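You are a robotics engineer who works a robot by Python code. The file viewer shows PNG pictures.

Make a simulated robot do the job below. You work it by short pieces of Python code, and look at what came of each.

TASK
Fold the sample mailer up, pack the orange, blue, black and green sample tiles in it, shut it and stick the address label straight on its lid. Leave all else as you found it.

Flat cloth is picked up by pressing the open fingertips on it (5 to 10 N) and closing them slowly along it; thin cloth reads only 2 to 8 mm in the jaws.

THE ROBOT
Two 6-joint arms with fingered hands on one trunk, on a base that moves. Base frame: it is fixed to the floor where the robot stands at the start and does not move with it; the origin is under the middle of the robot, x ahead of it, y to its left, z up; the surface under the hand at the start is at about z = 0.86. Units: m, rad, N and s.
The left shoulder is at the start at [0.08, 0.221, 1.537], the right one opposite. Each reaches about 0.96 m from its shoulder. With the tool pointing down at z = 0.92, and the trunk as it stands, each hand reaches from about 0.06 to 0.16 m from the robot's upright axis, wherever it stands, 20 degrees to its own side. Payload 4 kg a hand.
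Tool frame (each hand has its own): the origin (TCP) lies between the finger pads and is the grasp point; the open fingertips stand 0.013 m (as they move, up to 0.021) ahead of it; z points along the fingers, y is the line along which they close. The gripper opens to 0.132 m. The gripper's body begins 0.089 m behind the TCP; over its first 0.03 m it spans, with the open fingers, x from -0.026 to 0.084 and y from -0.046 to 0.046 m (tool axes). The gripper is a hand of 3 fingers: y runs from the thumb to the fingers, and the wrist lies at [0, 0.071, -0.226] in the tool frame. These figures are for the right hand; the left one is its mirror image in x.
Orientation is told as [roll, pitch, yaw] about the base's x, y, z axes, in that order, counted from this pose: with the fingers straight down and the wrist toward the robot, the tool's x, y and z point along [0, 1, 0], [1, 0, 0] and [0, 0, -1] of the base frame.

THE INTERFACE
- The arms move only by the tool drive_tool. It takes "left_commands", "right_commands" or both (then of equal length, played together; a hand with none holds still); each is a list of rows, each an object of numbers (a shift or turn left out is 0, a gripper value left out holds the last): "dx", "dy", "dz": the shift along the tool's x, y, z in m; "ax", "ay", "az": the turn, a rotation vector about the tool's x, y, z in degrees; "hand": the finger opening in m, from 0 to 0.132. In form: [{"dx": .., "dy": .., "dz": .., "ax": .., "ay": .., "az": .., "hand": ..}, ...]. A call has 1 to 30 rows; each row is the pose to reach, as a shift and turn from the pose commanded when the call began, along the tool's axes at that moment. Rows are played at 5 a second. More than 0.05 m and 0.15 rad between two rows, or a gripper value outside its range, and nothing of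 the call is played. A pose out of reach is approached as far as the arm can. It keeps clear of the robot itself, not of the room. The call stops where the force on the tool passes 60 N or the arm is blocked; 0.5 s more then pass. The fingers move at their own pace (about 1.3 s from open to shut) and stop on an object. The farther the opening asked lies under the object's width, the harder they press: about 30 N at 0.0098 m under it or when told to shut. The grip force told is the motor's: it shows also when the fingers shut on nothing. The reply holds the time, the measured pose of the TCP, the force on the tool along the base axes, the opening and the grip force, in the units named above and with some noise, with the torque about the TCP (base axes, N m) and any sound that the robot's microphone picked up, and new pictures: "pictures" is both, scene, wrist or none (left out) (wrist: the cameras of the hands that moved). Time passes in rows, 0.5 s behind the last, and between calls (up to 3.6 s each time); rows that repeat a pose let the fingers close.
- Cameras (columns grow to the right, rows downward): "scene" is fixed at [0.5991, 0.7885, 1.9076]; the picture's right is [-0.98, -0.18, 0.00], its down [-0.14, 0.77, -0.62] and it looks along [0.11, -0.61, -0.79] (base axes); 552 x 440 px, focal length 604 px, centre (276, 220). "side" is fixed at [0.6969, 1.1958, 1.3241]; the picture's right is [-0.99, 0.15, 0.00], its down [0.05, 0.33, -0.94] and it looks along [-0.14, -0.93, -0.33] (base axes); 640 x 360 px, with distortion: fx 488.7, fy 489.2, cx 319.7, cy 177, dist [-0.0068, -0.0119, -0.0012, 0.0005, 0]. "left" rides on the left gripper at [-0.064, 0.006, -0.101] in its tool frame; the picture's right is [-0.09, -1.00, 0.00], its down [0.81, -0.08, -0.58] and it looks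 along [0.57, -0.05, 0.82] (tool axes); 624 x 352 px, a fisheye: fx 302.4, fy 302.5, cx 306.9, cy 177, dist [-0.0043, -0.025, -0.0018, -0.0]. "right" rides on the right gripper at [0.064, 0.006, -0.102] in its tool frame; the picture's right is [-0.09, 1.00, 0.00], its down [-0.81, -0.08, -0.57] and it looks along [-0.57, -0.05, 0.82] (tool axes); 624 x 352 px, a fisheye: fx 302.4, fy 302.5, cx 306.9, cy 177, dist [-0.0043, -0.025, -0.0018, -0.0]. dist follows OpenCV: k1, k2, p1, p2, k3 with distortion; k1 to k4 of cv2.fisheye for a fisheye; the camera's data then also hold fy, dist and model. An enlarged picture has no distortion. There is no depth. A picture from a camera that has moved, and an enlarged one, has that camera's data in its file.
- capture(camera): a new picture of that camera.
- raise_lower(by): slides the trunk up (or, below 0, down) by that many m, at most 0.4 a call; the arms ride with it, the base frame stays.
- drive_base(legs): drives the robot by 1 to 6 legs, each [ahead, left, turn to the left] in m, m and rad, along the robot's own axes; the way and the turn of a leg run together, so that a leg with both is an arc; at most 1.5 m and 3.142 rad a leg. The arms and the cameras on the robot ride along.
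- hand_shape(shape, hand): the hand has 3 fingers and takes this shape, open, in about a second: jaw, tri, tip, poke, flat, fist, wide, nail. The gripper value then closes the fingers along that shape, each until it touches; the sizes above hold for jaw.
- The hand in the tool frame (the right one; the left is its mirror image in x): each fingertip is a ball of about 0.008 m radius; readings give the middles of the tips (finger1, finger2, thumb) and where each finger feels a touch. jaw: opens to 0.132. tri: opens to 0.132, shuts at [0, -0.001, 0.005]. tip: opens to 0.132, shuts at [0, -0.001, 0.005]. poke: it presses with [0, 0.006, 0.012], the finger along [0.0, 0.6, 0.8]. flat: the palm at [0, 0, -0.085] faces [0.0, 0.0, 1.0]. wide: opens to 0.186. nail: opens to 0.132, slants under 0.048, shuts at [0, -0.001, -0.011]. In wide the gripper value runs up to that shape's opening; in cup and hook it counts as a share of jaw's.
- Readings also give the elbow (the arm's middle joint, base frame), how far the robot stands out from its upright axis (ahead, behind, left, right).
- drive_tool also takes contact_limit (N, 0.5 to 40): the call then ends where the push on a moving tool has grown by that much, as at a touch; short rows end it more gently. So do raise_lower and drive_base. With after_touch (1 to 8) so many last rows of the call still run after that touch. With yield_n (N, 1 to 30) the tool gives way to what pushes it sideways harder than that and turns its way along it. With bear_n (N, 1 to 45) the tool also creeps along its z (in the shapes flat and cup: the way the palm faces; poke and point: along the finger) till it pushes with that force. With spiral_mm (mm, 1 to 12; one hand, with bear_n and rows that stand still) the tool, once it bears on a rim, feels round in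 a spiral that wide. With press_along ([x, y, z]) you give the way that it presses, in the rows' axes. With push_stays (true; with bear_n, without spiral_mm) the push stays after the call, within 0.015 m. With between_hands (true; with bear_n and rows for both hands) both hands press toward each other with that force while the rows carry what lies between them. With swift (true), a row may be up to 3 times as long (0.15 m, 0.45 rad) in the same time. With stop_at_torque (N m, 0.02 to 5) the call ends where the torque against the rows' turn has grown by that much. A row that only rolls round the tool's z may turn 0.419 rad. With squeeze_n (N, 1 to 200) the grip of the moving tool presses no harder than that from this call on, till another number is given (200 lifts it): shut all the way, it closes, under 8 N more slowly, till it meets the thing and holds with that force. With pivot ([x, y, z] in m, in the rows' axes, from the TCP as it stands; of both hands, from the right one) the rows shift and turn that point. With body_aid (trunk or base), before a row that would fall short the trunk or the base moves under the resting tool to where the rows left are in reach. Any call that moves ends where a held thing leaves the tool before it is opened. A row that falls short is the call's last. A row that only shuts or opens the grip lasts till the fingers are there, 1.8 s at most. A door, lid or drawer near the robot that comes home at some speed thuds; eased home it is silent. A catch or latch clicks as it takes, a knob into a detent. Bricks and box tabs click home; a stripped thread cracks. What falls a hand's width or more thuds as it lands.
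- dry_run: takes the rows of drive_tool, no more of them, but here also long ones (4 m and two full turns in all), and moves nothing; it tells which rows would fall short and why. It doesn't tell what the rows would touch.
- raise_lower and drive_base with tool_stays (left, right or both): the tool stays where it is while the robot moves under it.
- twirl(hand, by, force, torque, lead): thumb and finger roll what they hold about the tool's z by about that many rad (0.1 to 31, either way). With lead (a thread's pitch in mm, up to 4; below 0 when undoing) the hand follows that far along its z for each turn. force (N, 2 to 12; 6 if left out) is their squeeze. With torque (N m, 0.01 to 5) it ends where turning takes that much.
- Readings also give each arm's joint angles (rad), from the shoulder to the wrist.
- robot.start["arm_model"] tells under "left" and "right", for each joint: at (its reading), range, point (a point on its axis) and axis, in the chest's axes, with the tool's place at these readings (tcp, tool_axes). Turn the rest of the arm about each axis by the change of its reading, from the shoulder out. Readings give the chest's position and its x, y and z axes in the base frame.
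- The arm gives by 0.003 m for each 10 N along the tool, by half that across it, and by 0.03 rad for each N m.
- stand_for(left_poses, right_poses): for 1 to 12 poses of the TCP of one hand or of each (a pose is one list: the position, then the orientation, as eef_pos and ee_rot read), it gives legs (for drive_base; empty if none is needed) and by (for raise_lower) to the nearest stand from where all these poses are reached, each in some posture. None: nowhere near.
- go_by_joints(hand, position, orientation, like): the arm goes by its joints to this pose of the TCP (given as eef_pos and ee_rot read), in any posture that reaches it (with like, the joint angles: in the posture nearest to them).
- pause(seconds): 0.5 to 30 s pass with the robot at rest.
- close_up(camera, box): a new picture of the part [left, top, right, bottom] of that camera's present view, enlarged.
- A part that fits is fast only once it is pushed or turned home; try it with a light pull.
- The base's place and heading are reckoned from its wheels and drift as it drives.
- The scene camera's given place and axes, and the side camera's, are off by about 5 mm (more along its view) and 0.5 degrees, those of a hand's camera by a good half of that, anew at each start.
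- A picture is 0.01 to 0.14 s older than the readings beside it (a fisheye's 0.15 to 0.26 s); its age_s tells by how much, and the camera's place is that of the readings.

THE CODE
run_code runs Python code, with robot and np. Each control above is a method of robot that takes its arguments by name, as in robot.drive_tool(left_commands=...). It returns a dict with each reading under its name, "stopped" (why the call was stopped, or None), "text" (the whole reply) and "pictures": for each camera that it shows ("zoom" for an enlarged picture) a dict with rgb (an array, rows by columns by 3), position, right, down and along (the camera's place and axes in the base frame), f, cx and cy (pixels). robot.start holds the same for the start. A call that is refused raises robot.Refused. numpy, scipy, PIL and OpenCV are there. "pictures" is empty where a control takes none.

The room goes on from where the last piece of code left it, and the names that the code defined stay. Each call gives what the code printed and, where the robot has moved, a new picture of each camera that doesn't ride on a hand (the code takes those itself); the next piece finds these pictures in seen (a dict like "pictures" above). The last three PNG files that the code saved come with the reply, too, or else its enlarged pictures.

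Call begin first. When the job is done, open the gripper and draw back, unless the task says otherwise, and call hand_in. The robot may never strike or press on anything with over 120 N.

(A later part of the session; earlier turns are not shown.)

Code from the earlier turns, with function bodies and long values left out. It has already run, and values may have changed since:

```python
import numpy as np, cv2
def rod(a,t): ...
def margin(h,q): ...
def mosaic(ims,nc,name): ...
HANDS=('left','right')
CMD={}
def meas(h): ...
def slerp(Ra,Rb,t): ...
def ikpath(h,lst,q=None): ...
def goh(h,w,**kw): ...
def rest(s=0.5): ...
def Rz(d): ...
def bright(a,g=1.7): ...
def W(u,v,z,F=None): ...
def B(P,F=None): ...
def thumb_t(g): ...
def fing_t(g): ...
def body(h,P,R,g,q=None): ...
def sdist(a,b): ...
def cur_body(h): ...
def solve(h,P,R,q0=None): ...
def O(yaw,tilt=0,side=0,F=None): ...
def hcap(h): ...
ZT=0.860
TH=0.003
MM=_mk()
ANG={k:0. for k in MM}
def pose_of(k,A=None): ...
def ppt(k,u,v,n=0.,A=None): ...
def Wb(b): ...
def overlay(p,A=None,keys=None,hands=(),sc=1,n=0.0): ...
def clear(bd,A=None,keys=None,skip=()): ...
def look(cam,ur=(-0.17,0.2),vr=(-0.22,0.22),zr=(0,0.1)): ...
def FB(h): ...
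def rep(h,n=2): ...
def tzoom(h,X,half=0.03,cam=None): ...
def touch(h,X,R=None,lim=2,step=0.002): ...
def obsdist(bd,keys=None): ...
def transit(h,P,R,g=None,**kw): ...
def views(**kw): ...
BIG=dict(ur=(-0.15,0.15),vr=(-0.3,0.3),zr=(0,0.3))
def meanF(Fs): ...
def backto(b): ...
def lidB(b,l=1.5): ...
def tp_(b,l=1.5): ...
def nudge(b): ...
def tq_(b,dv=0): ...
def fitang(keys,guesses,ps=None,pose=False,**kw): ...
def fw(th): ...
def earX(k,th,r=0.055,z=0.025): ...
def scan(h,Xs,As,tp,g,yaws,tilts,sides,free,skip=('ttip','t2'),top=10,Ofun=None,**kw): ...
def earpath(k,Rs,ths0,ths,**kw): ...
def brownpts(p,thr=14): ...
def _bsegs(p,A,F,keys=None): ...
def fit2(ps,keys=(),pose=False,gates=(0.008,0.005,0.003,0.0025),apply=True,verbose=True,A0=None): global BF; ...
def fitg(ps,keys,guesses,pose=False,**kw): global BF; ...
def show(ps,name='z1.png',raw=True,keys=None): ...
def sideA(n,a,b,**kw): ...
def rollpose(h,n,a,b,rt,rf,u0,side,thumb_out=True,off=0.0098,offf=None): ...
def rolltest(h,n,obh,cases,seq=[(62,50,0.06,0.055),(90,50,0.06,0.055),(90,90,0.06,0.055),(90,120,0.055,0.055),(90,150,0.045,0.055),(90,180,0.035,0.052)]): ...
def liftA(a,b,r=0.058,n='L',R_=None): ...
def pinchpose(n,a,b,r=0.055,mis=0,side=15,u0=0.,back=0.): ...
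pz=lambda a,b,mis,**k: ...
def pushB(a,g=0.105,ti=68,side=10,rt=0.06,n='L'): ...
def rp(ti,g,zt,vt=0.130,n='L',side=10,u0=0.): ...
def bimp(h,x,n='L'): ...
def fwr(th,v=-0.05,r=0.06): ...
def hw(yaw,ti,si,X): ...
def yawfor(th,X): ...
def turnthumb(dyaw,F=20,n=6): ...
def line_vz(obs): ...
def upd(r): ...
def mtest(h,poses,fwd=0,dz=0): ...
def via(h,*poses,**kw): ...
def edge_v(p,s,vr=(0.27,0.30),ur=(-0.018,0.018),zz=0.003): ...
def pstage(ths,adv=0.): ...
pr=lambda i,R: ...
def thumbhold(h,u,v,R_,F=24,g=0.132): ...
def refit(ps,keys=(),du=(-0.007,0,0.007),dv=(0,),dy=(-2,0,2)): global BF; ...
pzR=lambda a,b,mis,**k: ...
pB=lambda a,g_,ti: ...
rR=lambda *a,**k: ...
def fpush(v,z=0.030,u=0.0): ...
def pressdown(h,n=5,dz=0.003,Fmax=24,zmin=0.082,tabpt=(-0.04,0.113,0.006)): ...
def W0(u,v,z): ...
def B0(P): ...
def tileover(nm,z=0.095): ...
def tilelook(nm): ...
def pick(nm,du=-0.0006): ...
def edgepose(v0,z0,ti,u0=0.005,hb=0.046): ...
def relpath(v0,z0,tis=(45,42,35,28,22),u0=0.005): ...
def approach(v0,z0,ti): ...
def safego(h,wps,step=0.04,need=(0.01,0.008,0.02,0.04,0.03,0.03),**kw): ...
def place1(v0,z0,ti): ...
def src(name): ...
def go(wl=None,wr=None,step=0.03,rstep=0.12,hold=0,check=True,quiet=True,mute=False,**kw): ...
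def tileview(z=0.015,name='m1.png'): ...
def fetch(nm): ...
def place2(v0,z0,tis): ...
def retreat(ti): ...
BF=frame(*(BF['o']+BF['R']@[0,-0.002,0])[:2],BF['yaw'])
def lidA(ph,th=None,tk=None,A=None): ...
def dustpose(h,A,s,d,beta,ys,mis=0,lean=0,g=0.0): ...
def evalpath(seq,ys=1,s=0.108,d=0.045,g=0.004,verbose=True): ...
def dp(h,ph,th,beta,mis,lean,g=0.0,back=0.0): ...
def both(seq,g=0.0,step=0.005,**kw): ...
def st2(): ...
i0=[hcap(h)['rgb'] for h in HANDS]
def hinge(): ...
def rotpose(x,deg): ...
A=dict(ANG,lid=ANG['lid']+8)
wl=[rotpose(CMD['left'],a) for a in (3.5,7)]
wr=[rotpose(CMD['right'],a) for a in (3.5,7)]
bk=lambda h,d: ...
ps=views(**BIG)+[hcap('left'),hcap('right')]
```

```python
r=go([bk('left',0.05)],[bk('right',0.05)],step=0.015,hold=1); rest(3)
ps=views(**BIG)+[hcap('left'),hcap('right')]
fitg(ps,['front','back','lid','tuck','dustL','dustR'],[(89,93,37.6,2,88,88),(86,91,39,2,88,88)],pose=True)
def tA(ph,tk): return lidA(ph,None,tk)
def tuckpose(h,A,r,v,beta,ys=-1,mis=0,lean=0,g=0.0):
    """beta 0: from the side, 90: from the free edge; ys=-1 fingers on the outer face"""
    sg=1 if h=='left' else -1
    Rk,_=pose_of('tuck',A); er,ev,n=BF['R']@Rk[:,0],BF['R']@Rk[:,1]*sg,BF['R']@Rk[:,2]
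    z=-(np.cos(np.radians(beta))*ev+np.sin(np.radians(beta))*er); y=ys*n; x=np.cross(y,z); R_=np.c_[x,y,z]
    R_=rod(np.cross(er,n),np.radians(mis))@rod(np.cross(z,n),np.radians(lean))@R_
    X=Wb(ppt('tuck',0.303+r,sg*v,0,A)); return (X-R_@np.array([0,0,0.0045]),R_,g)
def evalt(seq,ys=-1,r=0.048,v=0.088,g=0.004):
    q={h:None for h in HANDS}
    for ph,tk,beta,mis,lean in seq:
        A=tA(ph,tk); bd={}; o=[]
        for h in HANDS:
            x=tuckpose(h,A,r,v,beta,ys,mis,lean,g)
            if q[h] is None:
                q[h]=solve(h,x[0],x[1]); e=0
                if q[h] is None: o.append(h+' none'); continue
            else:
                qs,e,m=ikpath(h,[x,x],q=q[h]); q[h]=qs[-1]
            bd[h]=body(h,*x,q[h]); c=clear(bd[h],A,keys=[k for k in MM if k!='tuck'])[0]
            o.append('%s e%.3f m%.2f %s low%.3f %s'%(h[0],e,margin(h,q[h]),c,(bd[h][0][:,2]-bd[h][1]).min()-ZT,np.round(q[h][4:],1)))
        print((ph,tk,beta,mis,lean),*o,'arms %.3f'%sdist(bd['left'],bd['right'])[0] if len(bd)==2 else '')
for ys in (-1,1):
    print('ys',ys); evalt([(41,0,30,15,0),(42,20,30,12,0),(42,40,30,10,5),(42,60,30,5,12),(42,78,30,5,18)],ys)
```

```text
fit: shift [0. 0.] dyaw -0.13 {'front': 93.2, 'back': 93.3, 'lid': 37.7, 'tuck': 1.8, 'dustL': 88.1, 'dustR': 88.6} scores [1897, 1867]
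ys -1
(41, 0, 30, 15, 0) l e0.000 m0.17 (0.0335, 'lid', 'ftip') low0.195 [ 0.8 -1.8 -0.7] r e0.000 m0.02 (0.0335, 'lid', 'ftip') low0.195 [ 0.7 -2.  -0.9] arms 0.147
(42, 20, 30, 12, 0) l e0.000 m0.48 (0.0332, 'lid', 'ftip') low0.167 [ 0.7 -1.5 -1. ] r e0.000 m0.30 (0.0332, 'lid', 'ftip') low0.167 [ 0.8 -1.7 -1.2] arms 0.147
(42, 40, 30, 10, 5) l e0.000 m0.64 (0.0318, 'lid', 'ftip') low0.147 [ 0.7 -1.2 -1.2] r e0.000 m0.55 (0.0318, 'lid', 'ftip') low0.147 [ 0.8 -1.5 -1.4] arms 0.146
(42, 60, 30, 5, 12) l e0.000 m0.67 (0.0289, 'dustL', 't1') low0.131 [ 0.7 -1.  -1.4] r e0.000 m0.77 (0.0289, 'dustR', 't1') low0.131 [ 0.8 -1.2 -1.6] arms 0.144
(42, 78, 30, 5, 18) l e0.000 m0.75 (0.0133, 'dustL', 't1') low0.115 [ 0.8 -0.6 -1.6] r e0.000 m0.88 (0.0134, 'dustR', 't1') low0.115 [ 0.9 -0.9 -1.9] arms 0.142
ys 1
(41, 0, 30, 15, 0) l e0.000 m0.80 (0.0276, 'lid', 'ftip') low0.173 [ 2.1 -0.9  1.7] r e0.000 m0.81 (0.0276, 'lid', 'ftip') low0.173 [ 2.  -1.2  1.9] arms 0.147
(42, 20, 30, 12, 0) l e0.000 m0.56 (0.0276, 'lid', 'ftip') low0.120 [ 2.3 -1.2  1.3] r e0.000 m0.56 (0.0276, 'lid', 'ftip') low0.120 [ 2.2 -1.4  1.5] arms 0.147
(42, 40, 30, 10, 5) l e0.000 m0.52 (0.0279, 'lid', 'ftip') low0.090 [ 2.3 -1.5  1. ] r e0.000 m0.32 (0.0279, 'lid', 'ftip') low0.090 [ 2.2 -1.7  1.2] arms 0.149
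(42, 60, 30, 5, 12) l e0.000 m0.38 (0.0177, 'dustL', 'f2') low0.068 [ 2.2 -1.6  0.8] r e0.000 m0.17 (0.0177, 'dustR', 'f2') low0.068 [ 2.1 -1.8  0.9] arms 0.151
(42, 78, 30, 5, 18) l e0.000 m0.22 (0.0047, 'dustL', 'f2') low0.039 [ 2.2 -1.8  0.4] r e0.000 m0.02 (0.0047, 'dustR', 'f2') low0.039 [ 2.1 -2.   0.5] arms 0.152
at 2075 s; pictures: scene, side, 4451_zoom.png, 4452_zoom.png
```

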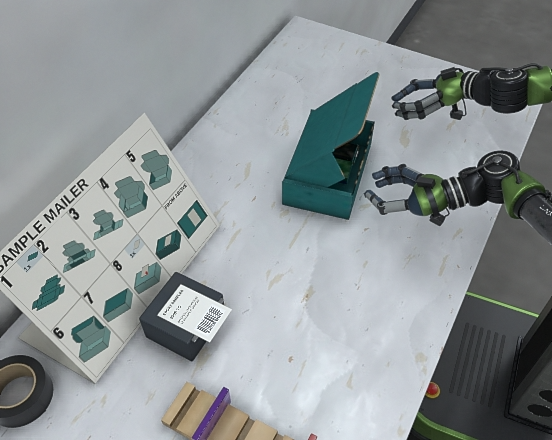

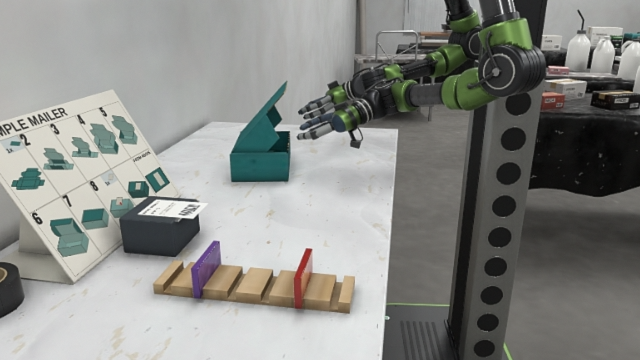

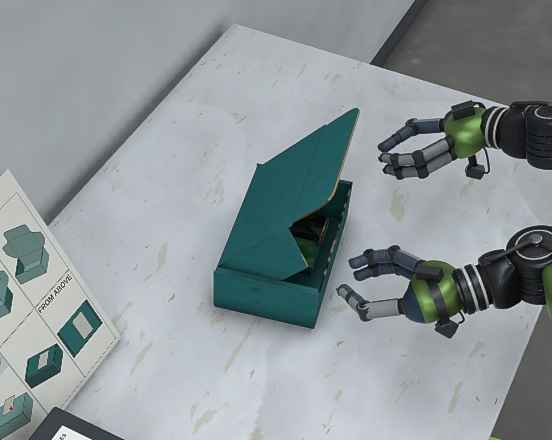

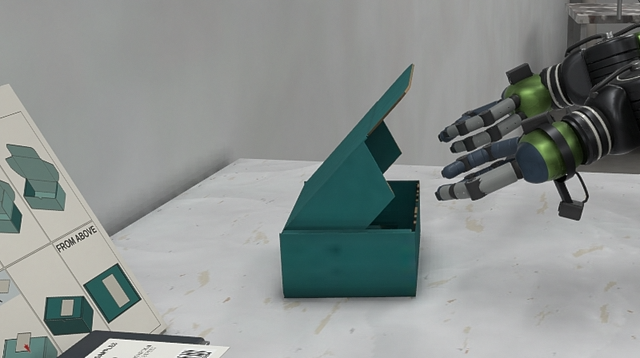

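```python
z1=look('side',(-0.11,-0.04),(0.10,0.13),(0,0.1)); z2=look('side',(0.04,0.11),(0.10,0.13),(0,0.1))
z3=tzoom('left',W(-0.077,0.11,0.06),0.05); z4=tzoom('right',W(-0.077,-0.11,0.06),0.05)
ANG['front']=89
K=['front','back','sideL','sideR','lid']
mosaic([overlay(z,hands=(),keys=K) for z in (z1,z2)]+[bright(z['rgb'],1.4) for z in (z1,z2)],2,'m1.png')
mosaic([overlay(z,hands=(),keys=K) for z in (z3,z4)]+[bright(z['rgb'],1.4) for z in (z3,z4)],2,'m2.png')
```

```text
at 2075 s; pictures: m1.png, m2.png
```

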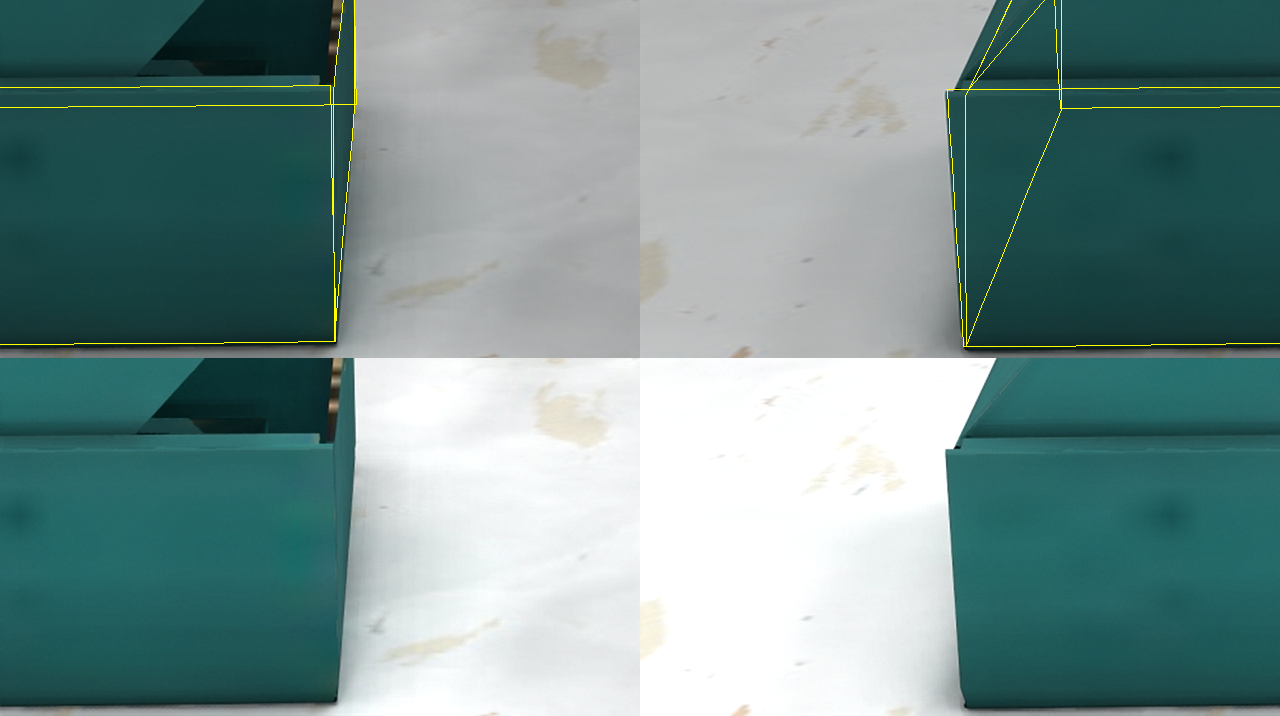

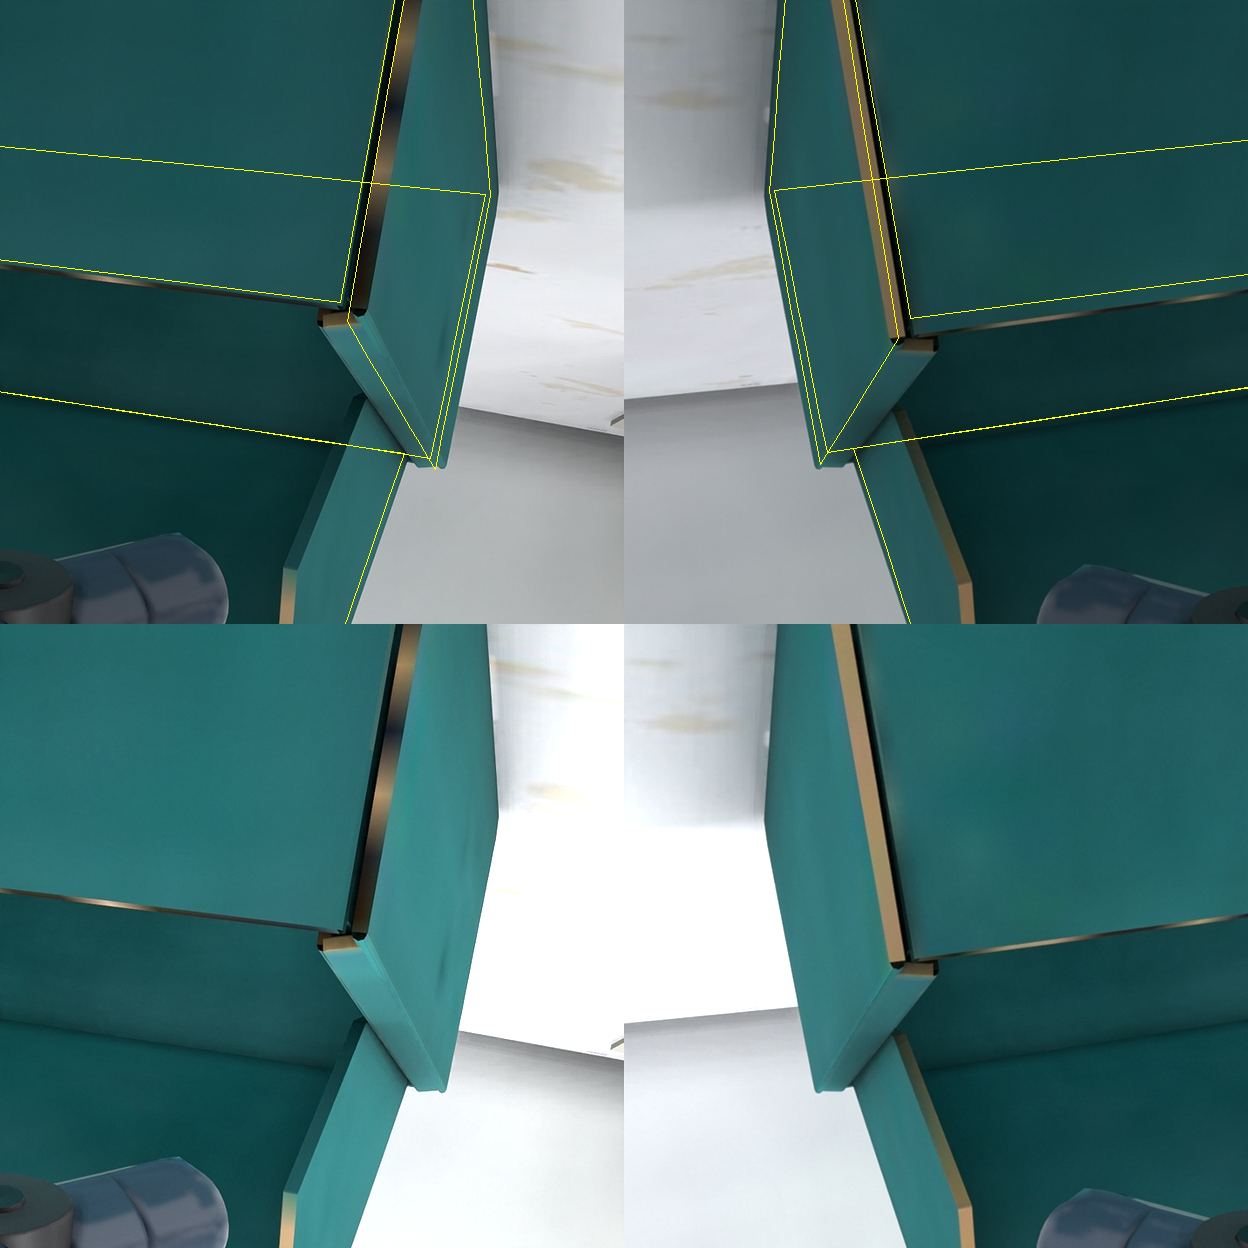

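```python
MM['front']=('floor',(-77,0),(-1,0),[(-77,-118.5),(-156,-118.5),(-156,118.5),(-77,118.5)]); ANG['front']=89.0
ph0=ANG['lid']-(90-ANG['back']); print(ph0,ANG['tuck'])
evalt([(41,2,30,22,0),(41,2,38,20,0),(41,2,30,20,-8),(41,2,30,20,8)],-1)
evalt([(41,2,35,20,0),(42,20,32,16,0),(42,40,30,12,3),(42,60,30,10,8),(42,80,30,8,12)],-1)
```

```text
40.997680942588 1.8005743785315091
(41, 2, 30, 22, 0) l e0.000 m0.31 (0.0353, 'lid', 'ftip') low0.187 [ 0.7 -1.7 -0.8] r e0.000 m0.14 (0.0353, 'lid', 'ftip') low0.187 [ 0.8 -1.9 -1. ] arms 0.147
(41, 2, 38, 20, 0) l e0.000 m0.36 (0.0355, 'lid', 'ftip') low0.191 [ 0.7 -1.7 -0.6] r e0.000 m0.19 (0.0355, 'lid', 'ftip') low0.191 [ 0.7 -1.8 -0.8] arms 0.144
(41, 2, 30, 20, -8) l e0.000 m0.41 (0.0353, 'lid', 'ftip') low0.182 [ 0.8 -1.6 -0.8] r e0.000 m0.22 (0.0353, 'lid', 'ftip') low0.182 [ 0.9 -1.8 -1. ] arms 0.149
(41, 2, 30, 20, 8) l e0.000 m0.14 (0.0342, 'lid', 'ftip') low0.196 [ 0.7 -1.9 -0.7] r e0.000 m0.01 (0.0342, 'lid', 'ftip') low0.196 [ 0.6 -2.  -0.9] arms 0.145
(41, 2, 35, 20, 0) l e0.000 m0.32 (0.0352, 'lid', 'ftip') low0.190 [ 0.7 -1.7 -0.7] r e0.000 m0.16 (0.0352, 'lid', 'ftip') low0.190 [ 0.7 -1.8 -0.9] arms 0.145
(42, 20, 32, 16, 0) l e0.000 m0.58 (0.0343, 'lid', 'ftip') low0.165 [ 0.7 -1.4 -1. ] r e0.000 m0.38 (0.0343, 'lid', 'ftip') low0.165 [ 0.8 -1.6 -1.2] arms 0.146
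(42, 40, 30, 12, 3) l e0.000 m0.67 (0.0324, 'lid', 'ftip') low0.144 [ 0.8 -1.2 -1.3] r e0.000 m0.59 (0.0324, 'lid', 'ftip') low0.144 [ 0.8 -1.4 -1.5] arms 0.146
(42, 60, 30, 10, 8) l e0.000 m0.76 (0.0243, 'dustL', 't1') low0.125 [ 0.9 -0.9 -1.6] r e0.000 m0.85 (0.0243, 'dustR', 't1') low0.125 [ 1.  -1.2 -1.8] arms 0.145
(42, 80, 30, 8, 12) l e0.000 m0.80 (0.006, 'dustL', 't1') low0.094 [ 1.2 -0.6 -2.1] r e0.000 m0.79 (0.0061, 'dustR', 't1') low0.094 [ 1.2 -0.9 -2.2] arms 0.144
at 2075 s; pictures: none, as the robot has not moved
```

```python
RT_,VT_=0.047,0.086
def tp_(h,ph,tk,beta,mis,lean,g=0.0,back=0.0):
    P,R_,g=tuckpose(h,tA(ph,tk),RT_,VT_,beta,-1,mis,lean,g); return (P-R_[:,2]*back,R_,g)
S0=(ph0,2,33,20,-5)
for h in HANDS: transit(h,*tp_(h,*S0,0.036,0.07))
go([tp_('left',*S0,0.036,0.038)],[tp_('right',*S0,0.036,0.038)],step=0.01,hold=1); rest()
ps=views(**BIG)+[hcap('left'),hcap('right')]
show(ps[2:],'z1.png'); show(ps[:2],'z2.png',raw=False)
```

```text
at 2090 s; pictures: scene, side, z1.png, z2.png
```

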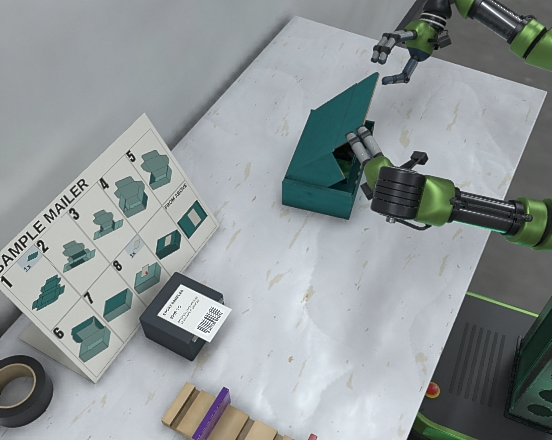

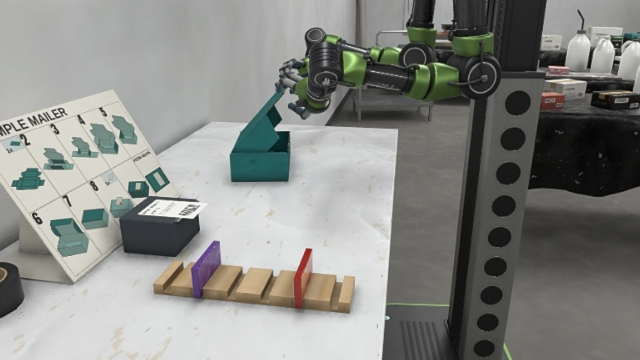

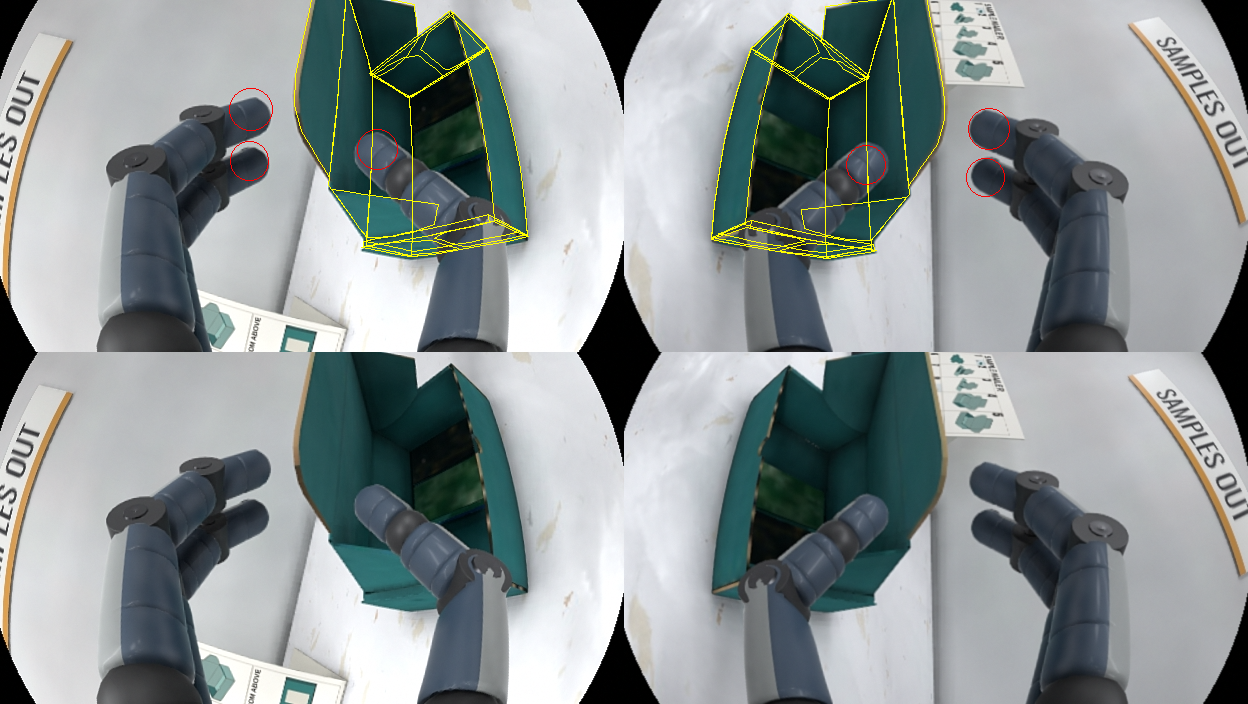

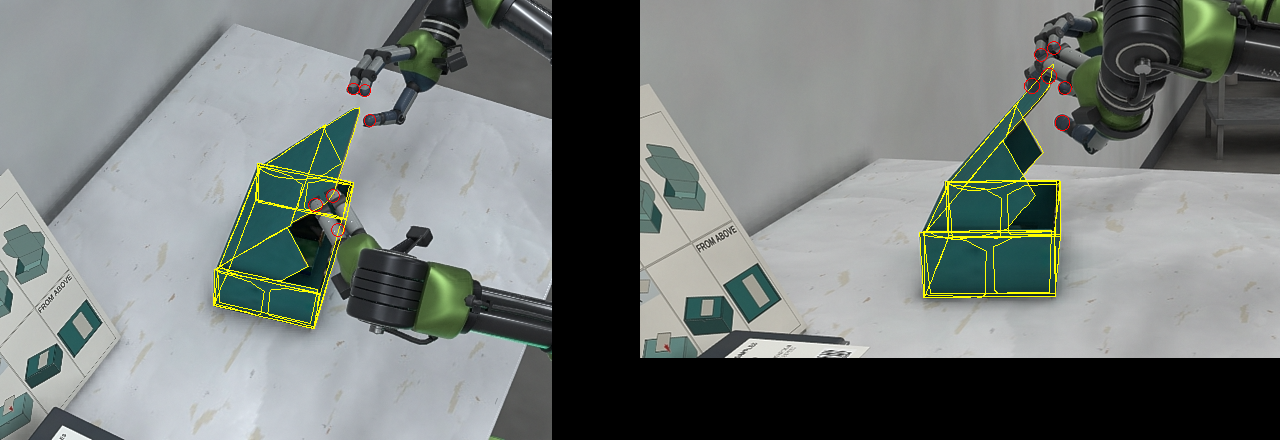

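```python
def botht(seq,g=0.0,step=0.004,back=0.0,**kw):
    return go([tp_('left',*x,g,back) for x in seq],[tp_('right',*x,g,back) for x in seq],step=step,rstep=0.06,**kw)
r=botht([S0],0.036,contact_limit=3,step=0.005); assert not r['stopped']
r=botht([(ph0+0.5,8,33,16,-4)],0.03,hold=1)
r=botht([(ph0+0.5,8,33,16,-4)],0.0,hold=6,squeeze_n=11); st2()
r=botht([(42.5,22,32,16,0)],hold=1); st2()
r=botht([(43,45,30,12,4)],hold=1); st2()
ps=views(**BIG)+[hcap('left'),hcap('right')]
fitg(ps,['back','lid','tuck'],[(93,40,42),(91,42,36),(90,44,30)],pose=True)
show(ps[2:],'z1.png'); show(ps[:2],'z2.png',raw=False)
```

```text
left gap 0.0037 tcp [-65.7  89.  222.3] F [-0.4  0.2  1.2] [1, 1, 1]
   right gap 0.0032 tcp [-63.7 -89.3 220.7] F [0.1 1.4 0. ] [1, 1, 1]
   left gap 0.0033 tcp [-71.8  89.9 208.7] F [-0.2 -0.   2. ] [1, 1, 1]
   right gap 0.0025 tcp [-72.8 -90.4 209.5] F [-1.   0.2 -0.1] [1, 1, 1]
   left gap 0.0035 tcp [-78.1  91.3 188. ] F [-0.6 -1.4  0.3] [1, 1, 1]
   right gap 0.0015 tcp [-78.8 -89.8 189.4] F [-0.6  1.6  1.1] [1, 1, 1]
fit: shift [ 7.6 -1.3] dyaw -0.70 {'back': 91.4, 'lid': 47.1, 'tuck': 24.4} scores [1415, 1462, 1183]
at 2102 s; pictures: scene, side, z1.png, z2.png
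```

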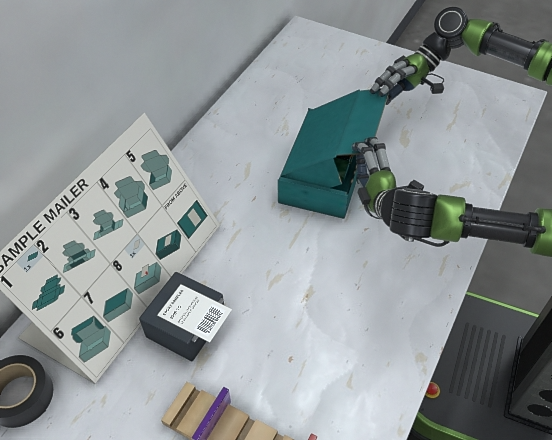

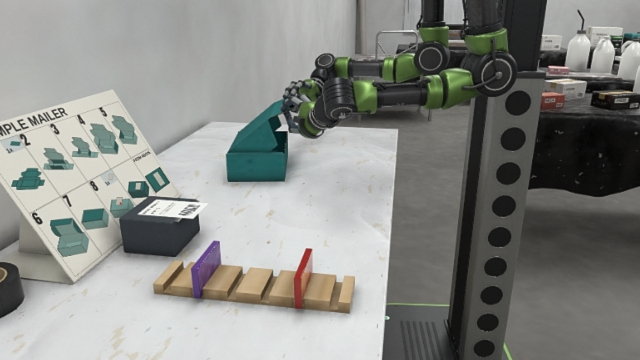

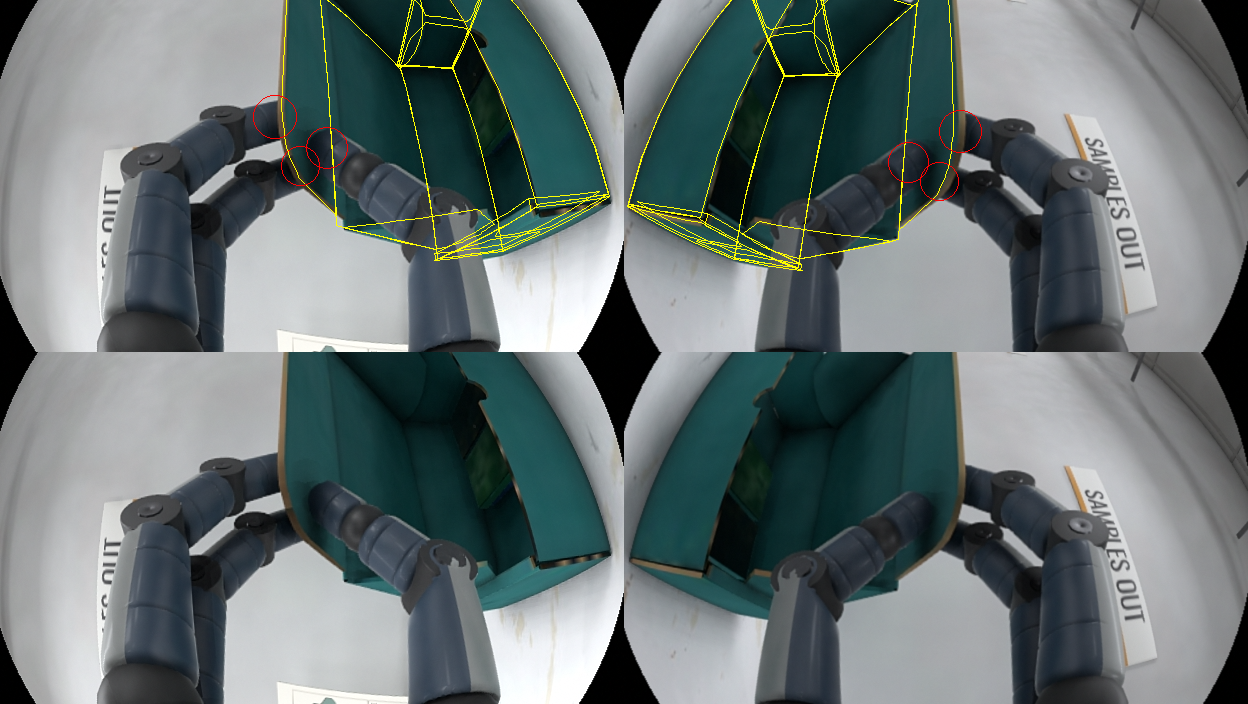

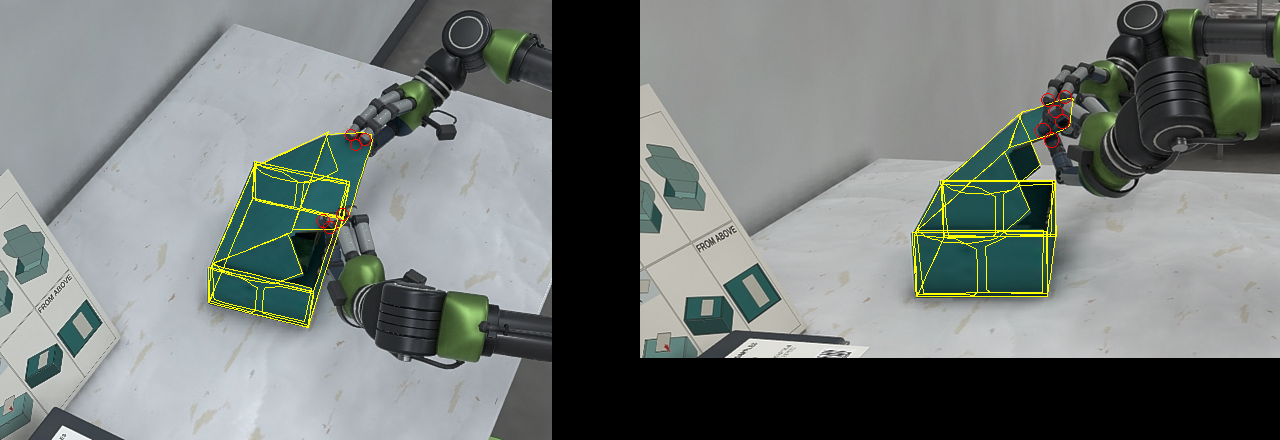

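```python
def backpose(yaw,tilt,side,z=0.062,off=0.0,g=0.132,vc=0.0):
    R_=O(yaw,tilt,side)
    # turn about vertical until thumb and nearer finger are both on the wall
    for it in range(3):
        T=np.array([R_@(fing_t(g)+[0.012,0,0]),R_@(fing_t(g)-[0.012,0,0]),R_@thumb_t(g)])@BF['R']
        f=T[0] if T[0,0]<T[1,0] else T[1]; d=f-T[2]; a=np.degrees(np.arctan(d[0]/d[1])); R_=Rz(a)@R_
    T=np.array([R_@(fing_t(g)+[0.012,0,0]),R_@(fing_t(g)-[0.012,0,0]),R_@thumb_t(g)])@BF['R']; f=T[0] if T[0,0]<T[1,0] else T[1]; m=(f+T[2])/2
    ub=ppt('back',0.077+z,0,-0.0015)[0]+0.008+off
    return (W(ub,vc,z)-BF['R']@m,R_,g)
ob=cur_body('right')
for yaw in (-90,90):
    for tilt in (0,8):
        for side in (-15,-8,0,8,15):
            x=backpose(yaw,tilt,side); q=solve('left',x[0],x[1])
            if q is None: print(yaw,tilt,side,None); continue
            bd=body('left',*x,q); print(yaw,tilt,side,'m %.2f'%margin('left',q),clear(bd,tA(41,20),skip=('ttip','ftip','t2','f2'))[:2],'arms %.3f'%sdist(bd,ob)[0],obsdist(bd),np.round(q,1))
```

```text
-90 0 -15 None
-90 0 -8 None
-90 0 0 None
-90 0 8 None
-90 0 15 m 0.40 [(-0.0141, 'lid', 'cam'), (0.0026, 'back', 'f1')] arms 0.064 (0.1835, 'board', 'ttip') [-0.5  0.8  0.   0.4 -0.7 -1.5 -0.7]
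-90 8 -15 None
-90 8 -8 None
-90 8 0 None
-90 8 8 m 0.47 [(-0.0144, 'lid', 'cam'), (-0.0022, 'back', 't1')] arms 0.100 (0.1817, 'board', 'ttip') [-0.4  0.8  0.   0.5 -0.5 -1.5 -0.8]
-90 8 15 m 0.44 [(-0.0131, 'lid', 'cam'), (-0.0035, 'back', 't1')] arms 0.074 (0.1818, 'board', 'ttip') [-0.5  0.6  0.   0.7 -0.6 -1.6 -0.8]
90 0 -15 m 0.89 [(-0.0018, 'lid', 'f1'), (0.0026, 'back', 'f1')] arms 0.111 (0.1739, 'board', 'ftip') [-0.3  0.4  0.   1.   0.7 -1.1  1.6]
90 0 -8 m 0.82 [(0.002, 'lid', 'f1'), (0.0046, 'back', 'f1')] arms 0.125 (0.1734, 'board', 'ftip') [-0.3  0.5  0.   0.9  0.7 -1.2  1.6]
90 0 0 m 0.62 [(0.006, 'lid', 'f1'), (0.0073, 'back', 'f1')] arms 0.141 (0.1729, 'board', 'ftip') [-0.2  0.7  0.   0.7  0.7 -1.2  1.6]
90 0 8 None
90 0 15 None
90 8 -15 m 0.88 [(-0.0052, 'lid', 't1'), (-0.0035, 'back', 't1')] arms 0.101 (0.1768, 'board', 'ftip') [-0.3  0.5  0.   1.   0.5 -1.1  1.7]
90 8 -8 m 0.82 [(-0.0026, 'lid', 't1'), (-0.0022, 'back', 't1')] arms 0.115 (0.176, 'board', 'ftip') [-0.3  0.6  0.   0.9  0.5 -1.2  1.7]
90 8 0 m 0.58 [(0.0007, 'back', 't1'), (0.0007, 'lid', 't1')] arms 0.133 (0.1752, 'board', 'ftip') [-0.3  0.7  0.   0.6  0.6 -1.2  1.7]
90 8 8 None
90 8 15 None
at 2102 s; pictures: none, as the robot has not moved
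```

```python
goh('left',[(None,None,0.016)],hold=2); goh('left',[(None,None,0.04)],hold=3); rest()
r=goh('left',[bk('left',0.055)],step=0.008,contact_limit=4); st2()
ps=views(**BIG)+[hcap('left'),hcap('right')]
fitg(ps,['back','lid','tuck'],[(91,47,24),(91,49,15),(92,50,10)],pose=True)
x=backpose(90,0,-3,off=0.014)
transit('left',x[0]+[0,0,0.06],x[1],x[2]); r=goh('left',[x],step=0.012,contact_limit=3,hold=1); st2()
ps=views(**BIG)+[hcap('left'),hcap('right')]
fitg(ps,['back','lid','tuck'],[(ANG['back'],ANG['lid'],ANG['tuck'])],pose=True)
show(ps[2:],'z1.png'); show(ps[:2],'z2.png',raw=False)
```

```text
> left hand out of reach, approached as far as the arm can: row 6 (row 6: the arm would meet the robot's body; short by 0.004 m and 0.0 rad)
   resync left (array([  4.5, -10.8,   0.5]), 0.0013)
   left gap 0.0412 tcp [-110.5  126.6  187.6] F [-0.2  0.1  0.7] []
   right gap 0.0023 tcp [-85.1 -89.9 189.2] F [-0.2  1.1 -0.2] [1, 1, 1]
fit: shift [ 1.3 -0. ] dyaw 0.07 {'back': 91.8, 'lid': 48.1, 'tuck': 19.4} scores [1816, 1809, 1804]
   left gap 0.1304 tcp [105.3   0.4  66. ] F [ 0.1 -0.4 -0.2] []
   right gap 0.0023 tcp [-86.4 -88.9 187.6] F [-0.3  0.8  0.2] [1, 1, 1]
fit: shift [ 0.  -1.5] dyaw -0.04 {'back': 91.7, 'lid': 48.8, 'tuck': 18.1} scores [1252]
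at 2125 s; pictures: scene, side, z1.png, z2.png
```

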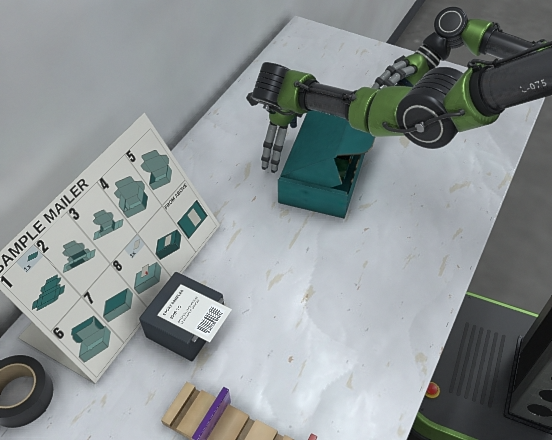

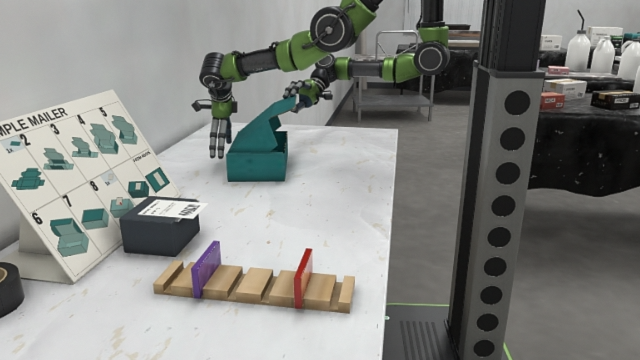

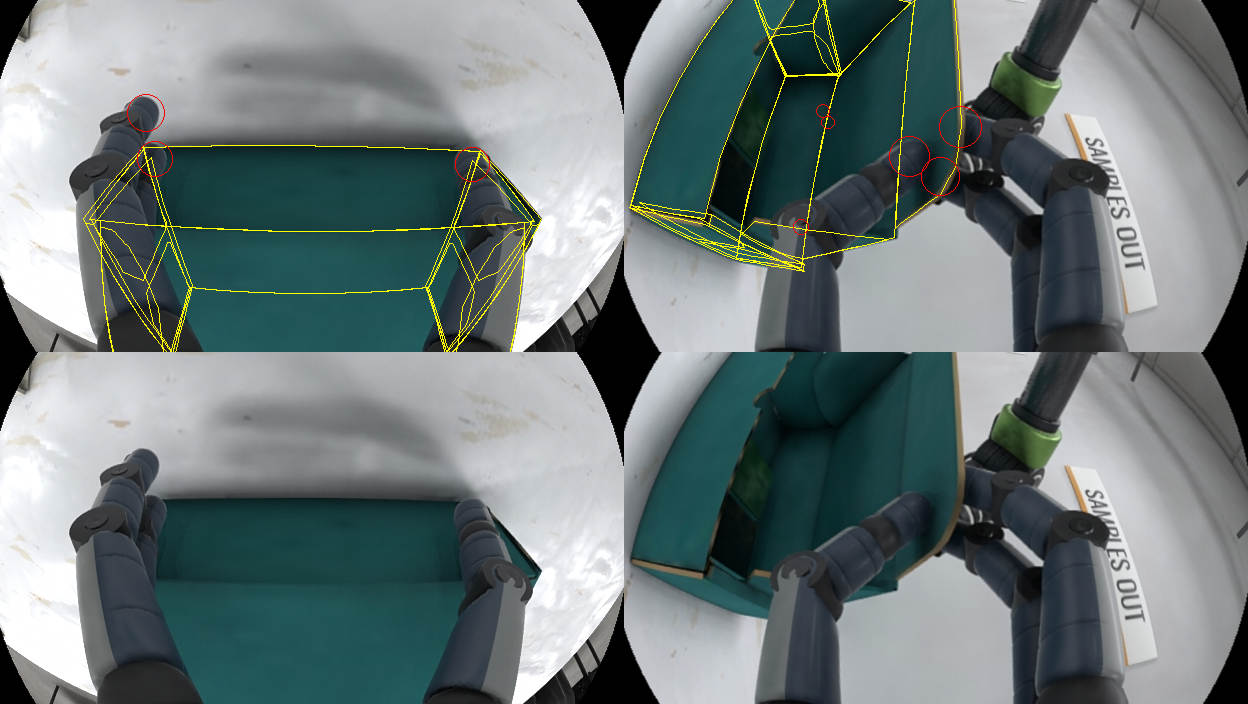

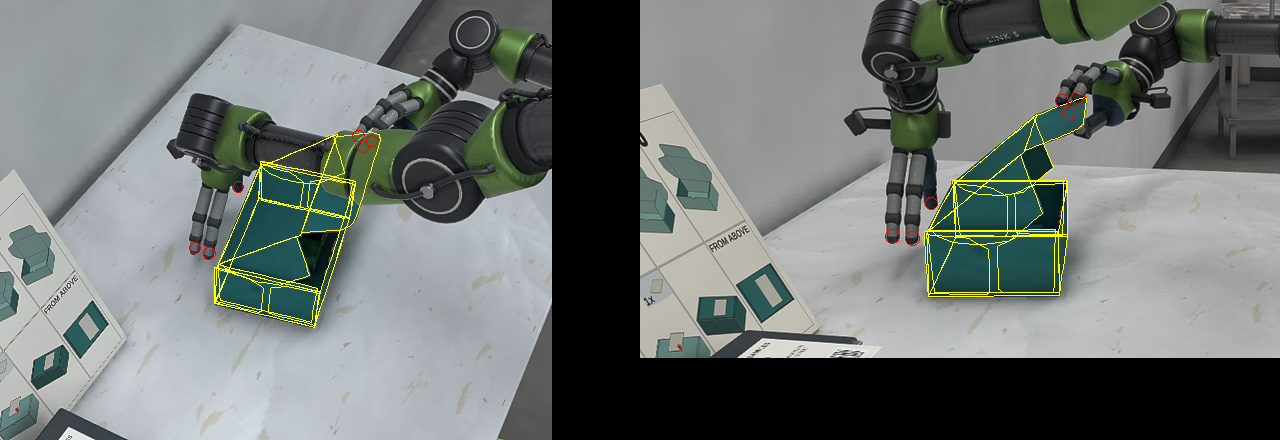

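```python
x=backpose(90,0,-3,off=0.003); goh('left',[x],step=0.003,hold=1); rest()
ok=touch('left',x[0]+BF['R']@[-0.004,0,0],lim=1.0,step=0.001); print(ok); rep('left',2)
def tuckcoord(h):
    P,R_=meas(h); X=B(P+R_@[0,0,0.0045]); Rk,t=pose_of('tuck'); c=(X-t)@Rk; return c[0]-0.303,c[1],c[2]-TH/2
print(np.round(np.array(tuckcoord('right'))*1000,1))
RT_,VT_=tuckcoord('right')[0],-tuckcoord('right')[1]
ph=ANG['lid']-(90-ANG['back']); print(ph)
R0_=CMD['right'][1]
def tkp(ph,tk,R_): 
    X=Wb(ppt('tuck',0.303+RT_,-VT_,0,tA(ph,tk))); return (X-R_@np.array([0,0,0.0045]),R_,0.0)
print(np.round(B(tkp(ph,ANG['tuck'],R0_)[0])*1000,1),np.round(B(CMD['right'][0])*1000,1))
goh('right',[(None,None,0.0)],hold=2,squeeze_n=16)
for p_,t_ in ((ph-0.5,30),(ph-1.5,42)):
    r=goh('right',[tkp(p_,t_,R0_)],step=0.002,hold=1); st2()
ps=views(**BIG)+[hcap('left'),hcap('right')]
fitg(ps,['back','lid','tuck'],[(91,48,38),(90,50,30),(91,50,24)],pose=True)
show(ps[2:],'z1.png'); show(ps[:2],'z2.png',raw=False)
```

```text
True
left tcp [91.9  0.4 67.3] f1 [109.6  73.8  63.3] f2 [85.8 75.6 61.5] th [ 86.5 -73.8  63.8] F [ 0.9 -0.4  0.6] [None, None, [0.0083, -0.0681, -0.0127]]
[ 46.  -83.7   2.1]
50.57619125283241
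[-85.5 -87.6 189.7] [-86.2 -88.1 188.9]
   left gap 0.1307 tcp [91.7  0.5 67.5] F [ 1.4 -0.3  0.5] [None, None, 1]
   right gap 0.0017 tcp [-90.  -88.  182.6] F [-3.  -1.1  2.6] [1, 1, 1]
   left gap 0.1314 tcp [92.4  1.  67.3] F [3.8 0.8 0.8] [None, 1, 1]
   right gap 0.0023 tcp [-88.4 -87.  176.2] F [-6.8 -0.5  4.6] [1, 1, 1]
fit: shift [1.8 0.7] dyaw 0.56 {'back': 92.1, 'lid': 50.7, 'tuck': 23.1} scores [955, 1158, 1158]
at 2135 s; pictures: scene, side, z1.png, z2.png
```

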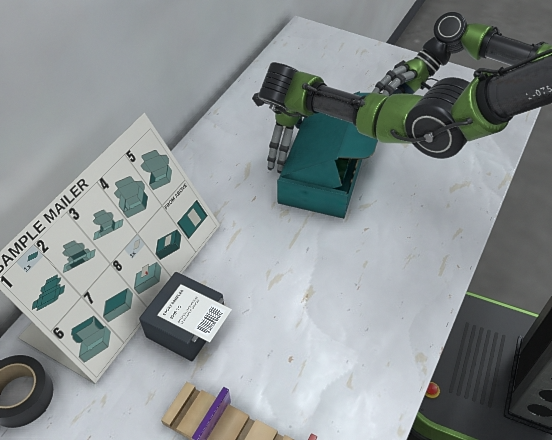

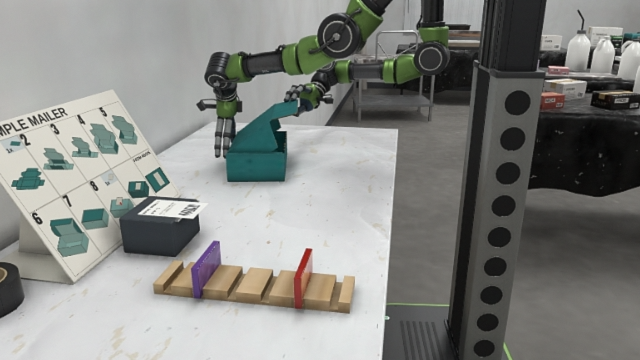

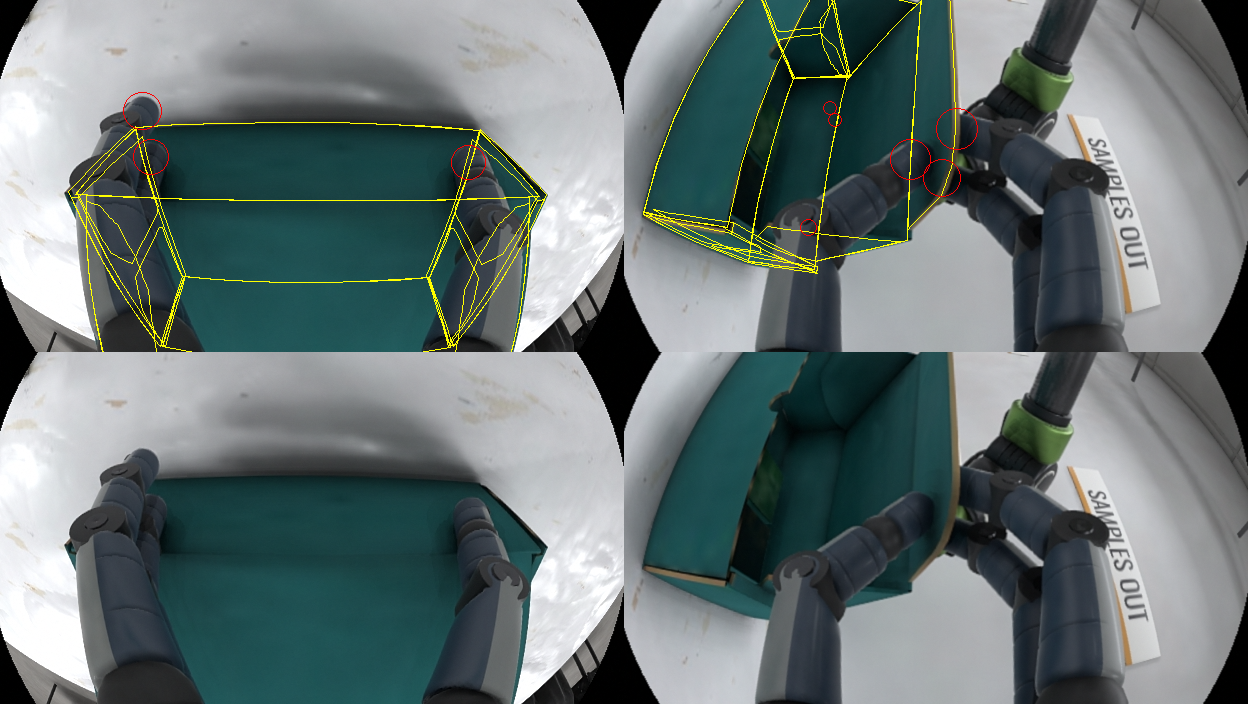

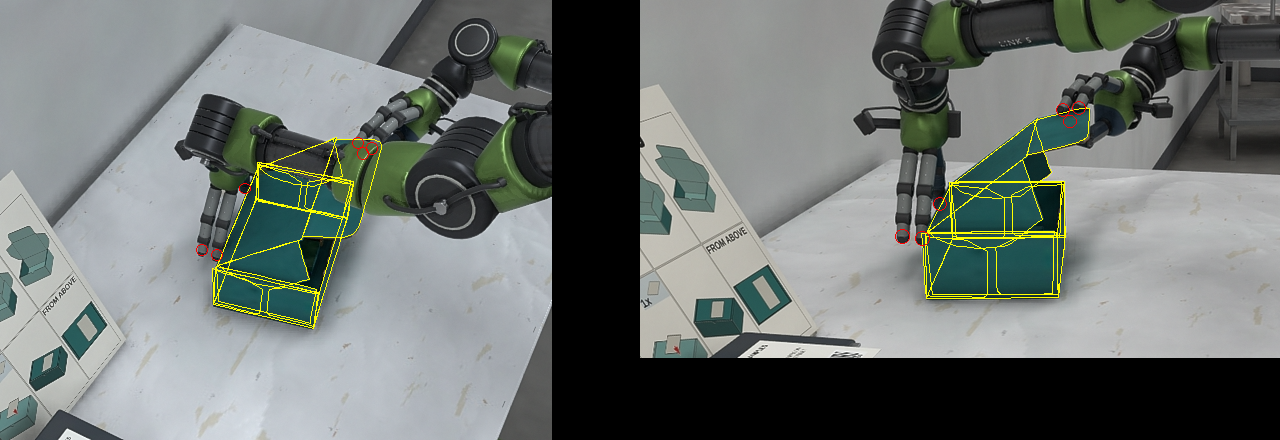

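```python
for p_,t_ in ((48,50),(47,57),(46,64)):
    R_=slerp(R0_,tp_('right',46,62,30,5,10)[1],(t_-42)/22)
    r=goh('right',[tkp(p_,t_,R_)],step=0.002,hold=1); st2()
    if np.linalg.norm(FB('right'))>14: break
ps=views(**BIG)+[hcap('left'),hcap('right')]
fitg(ps,['back','lid','tuck'],[(91,46,60),(91,48,52),(91,50,44),(91,52,36)],pose=True); print(np.round(np.array(tuckcoord('right'))*1000,1))
show(ps[2:],'z1.png'); show(ps[:2],'z2.png',raw=False)
```

```text
left gap 0.1314 tcp [92.  -1.  67.8] F [6.9 1.1 0.1] [None, 1, 1]
   right gap 0.0013 tcp [-88.8 -87.5 172.1] F [-9.7 -1.9  5.5] [1, 1, 1]
   left gap 0.1311 tcp [92.4 -0.8 67.7] F [ 7.6  1.  -0.4] [None, 1, 1]
   right gap 0.0013 tcp [-85.3 -89.2 170.5] F [-9.1 -1.2  5.5] [1, 1, 1]
   left gap 0.1311 tcp [92.4 -1.  67.7] F [7.3 1.7 0.2] [None, 1, 1]
   right gap 0.0017 tcp [-80.9 -87.9 167.8] F [-8.2 -2.9  5. ] [1, 1, 1]
fit: shift [0.7 0.3] dyaw 0.26 {'back': 91.1, 'lid': 47.3, 'tuck': 50.0} scores [1224, 1218, 1283, 1283]
[ 44.6 -84.1   3.1]
at 2141 s; pictures: scene, side, z1.png, z2.png
```

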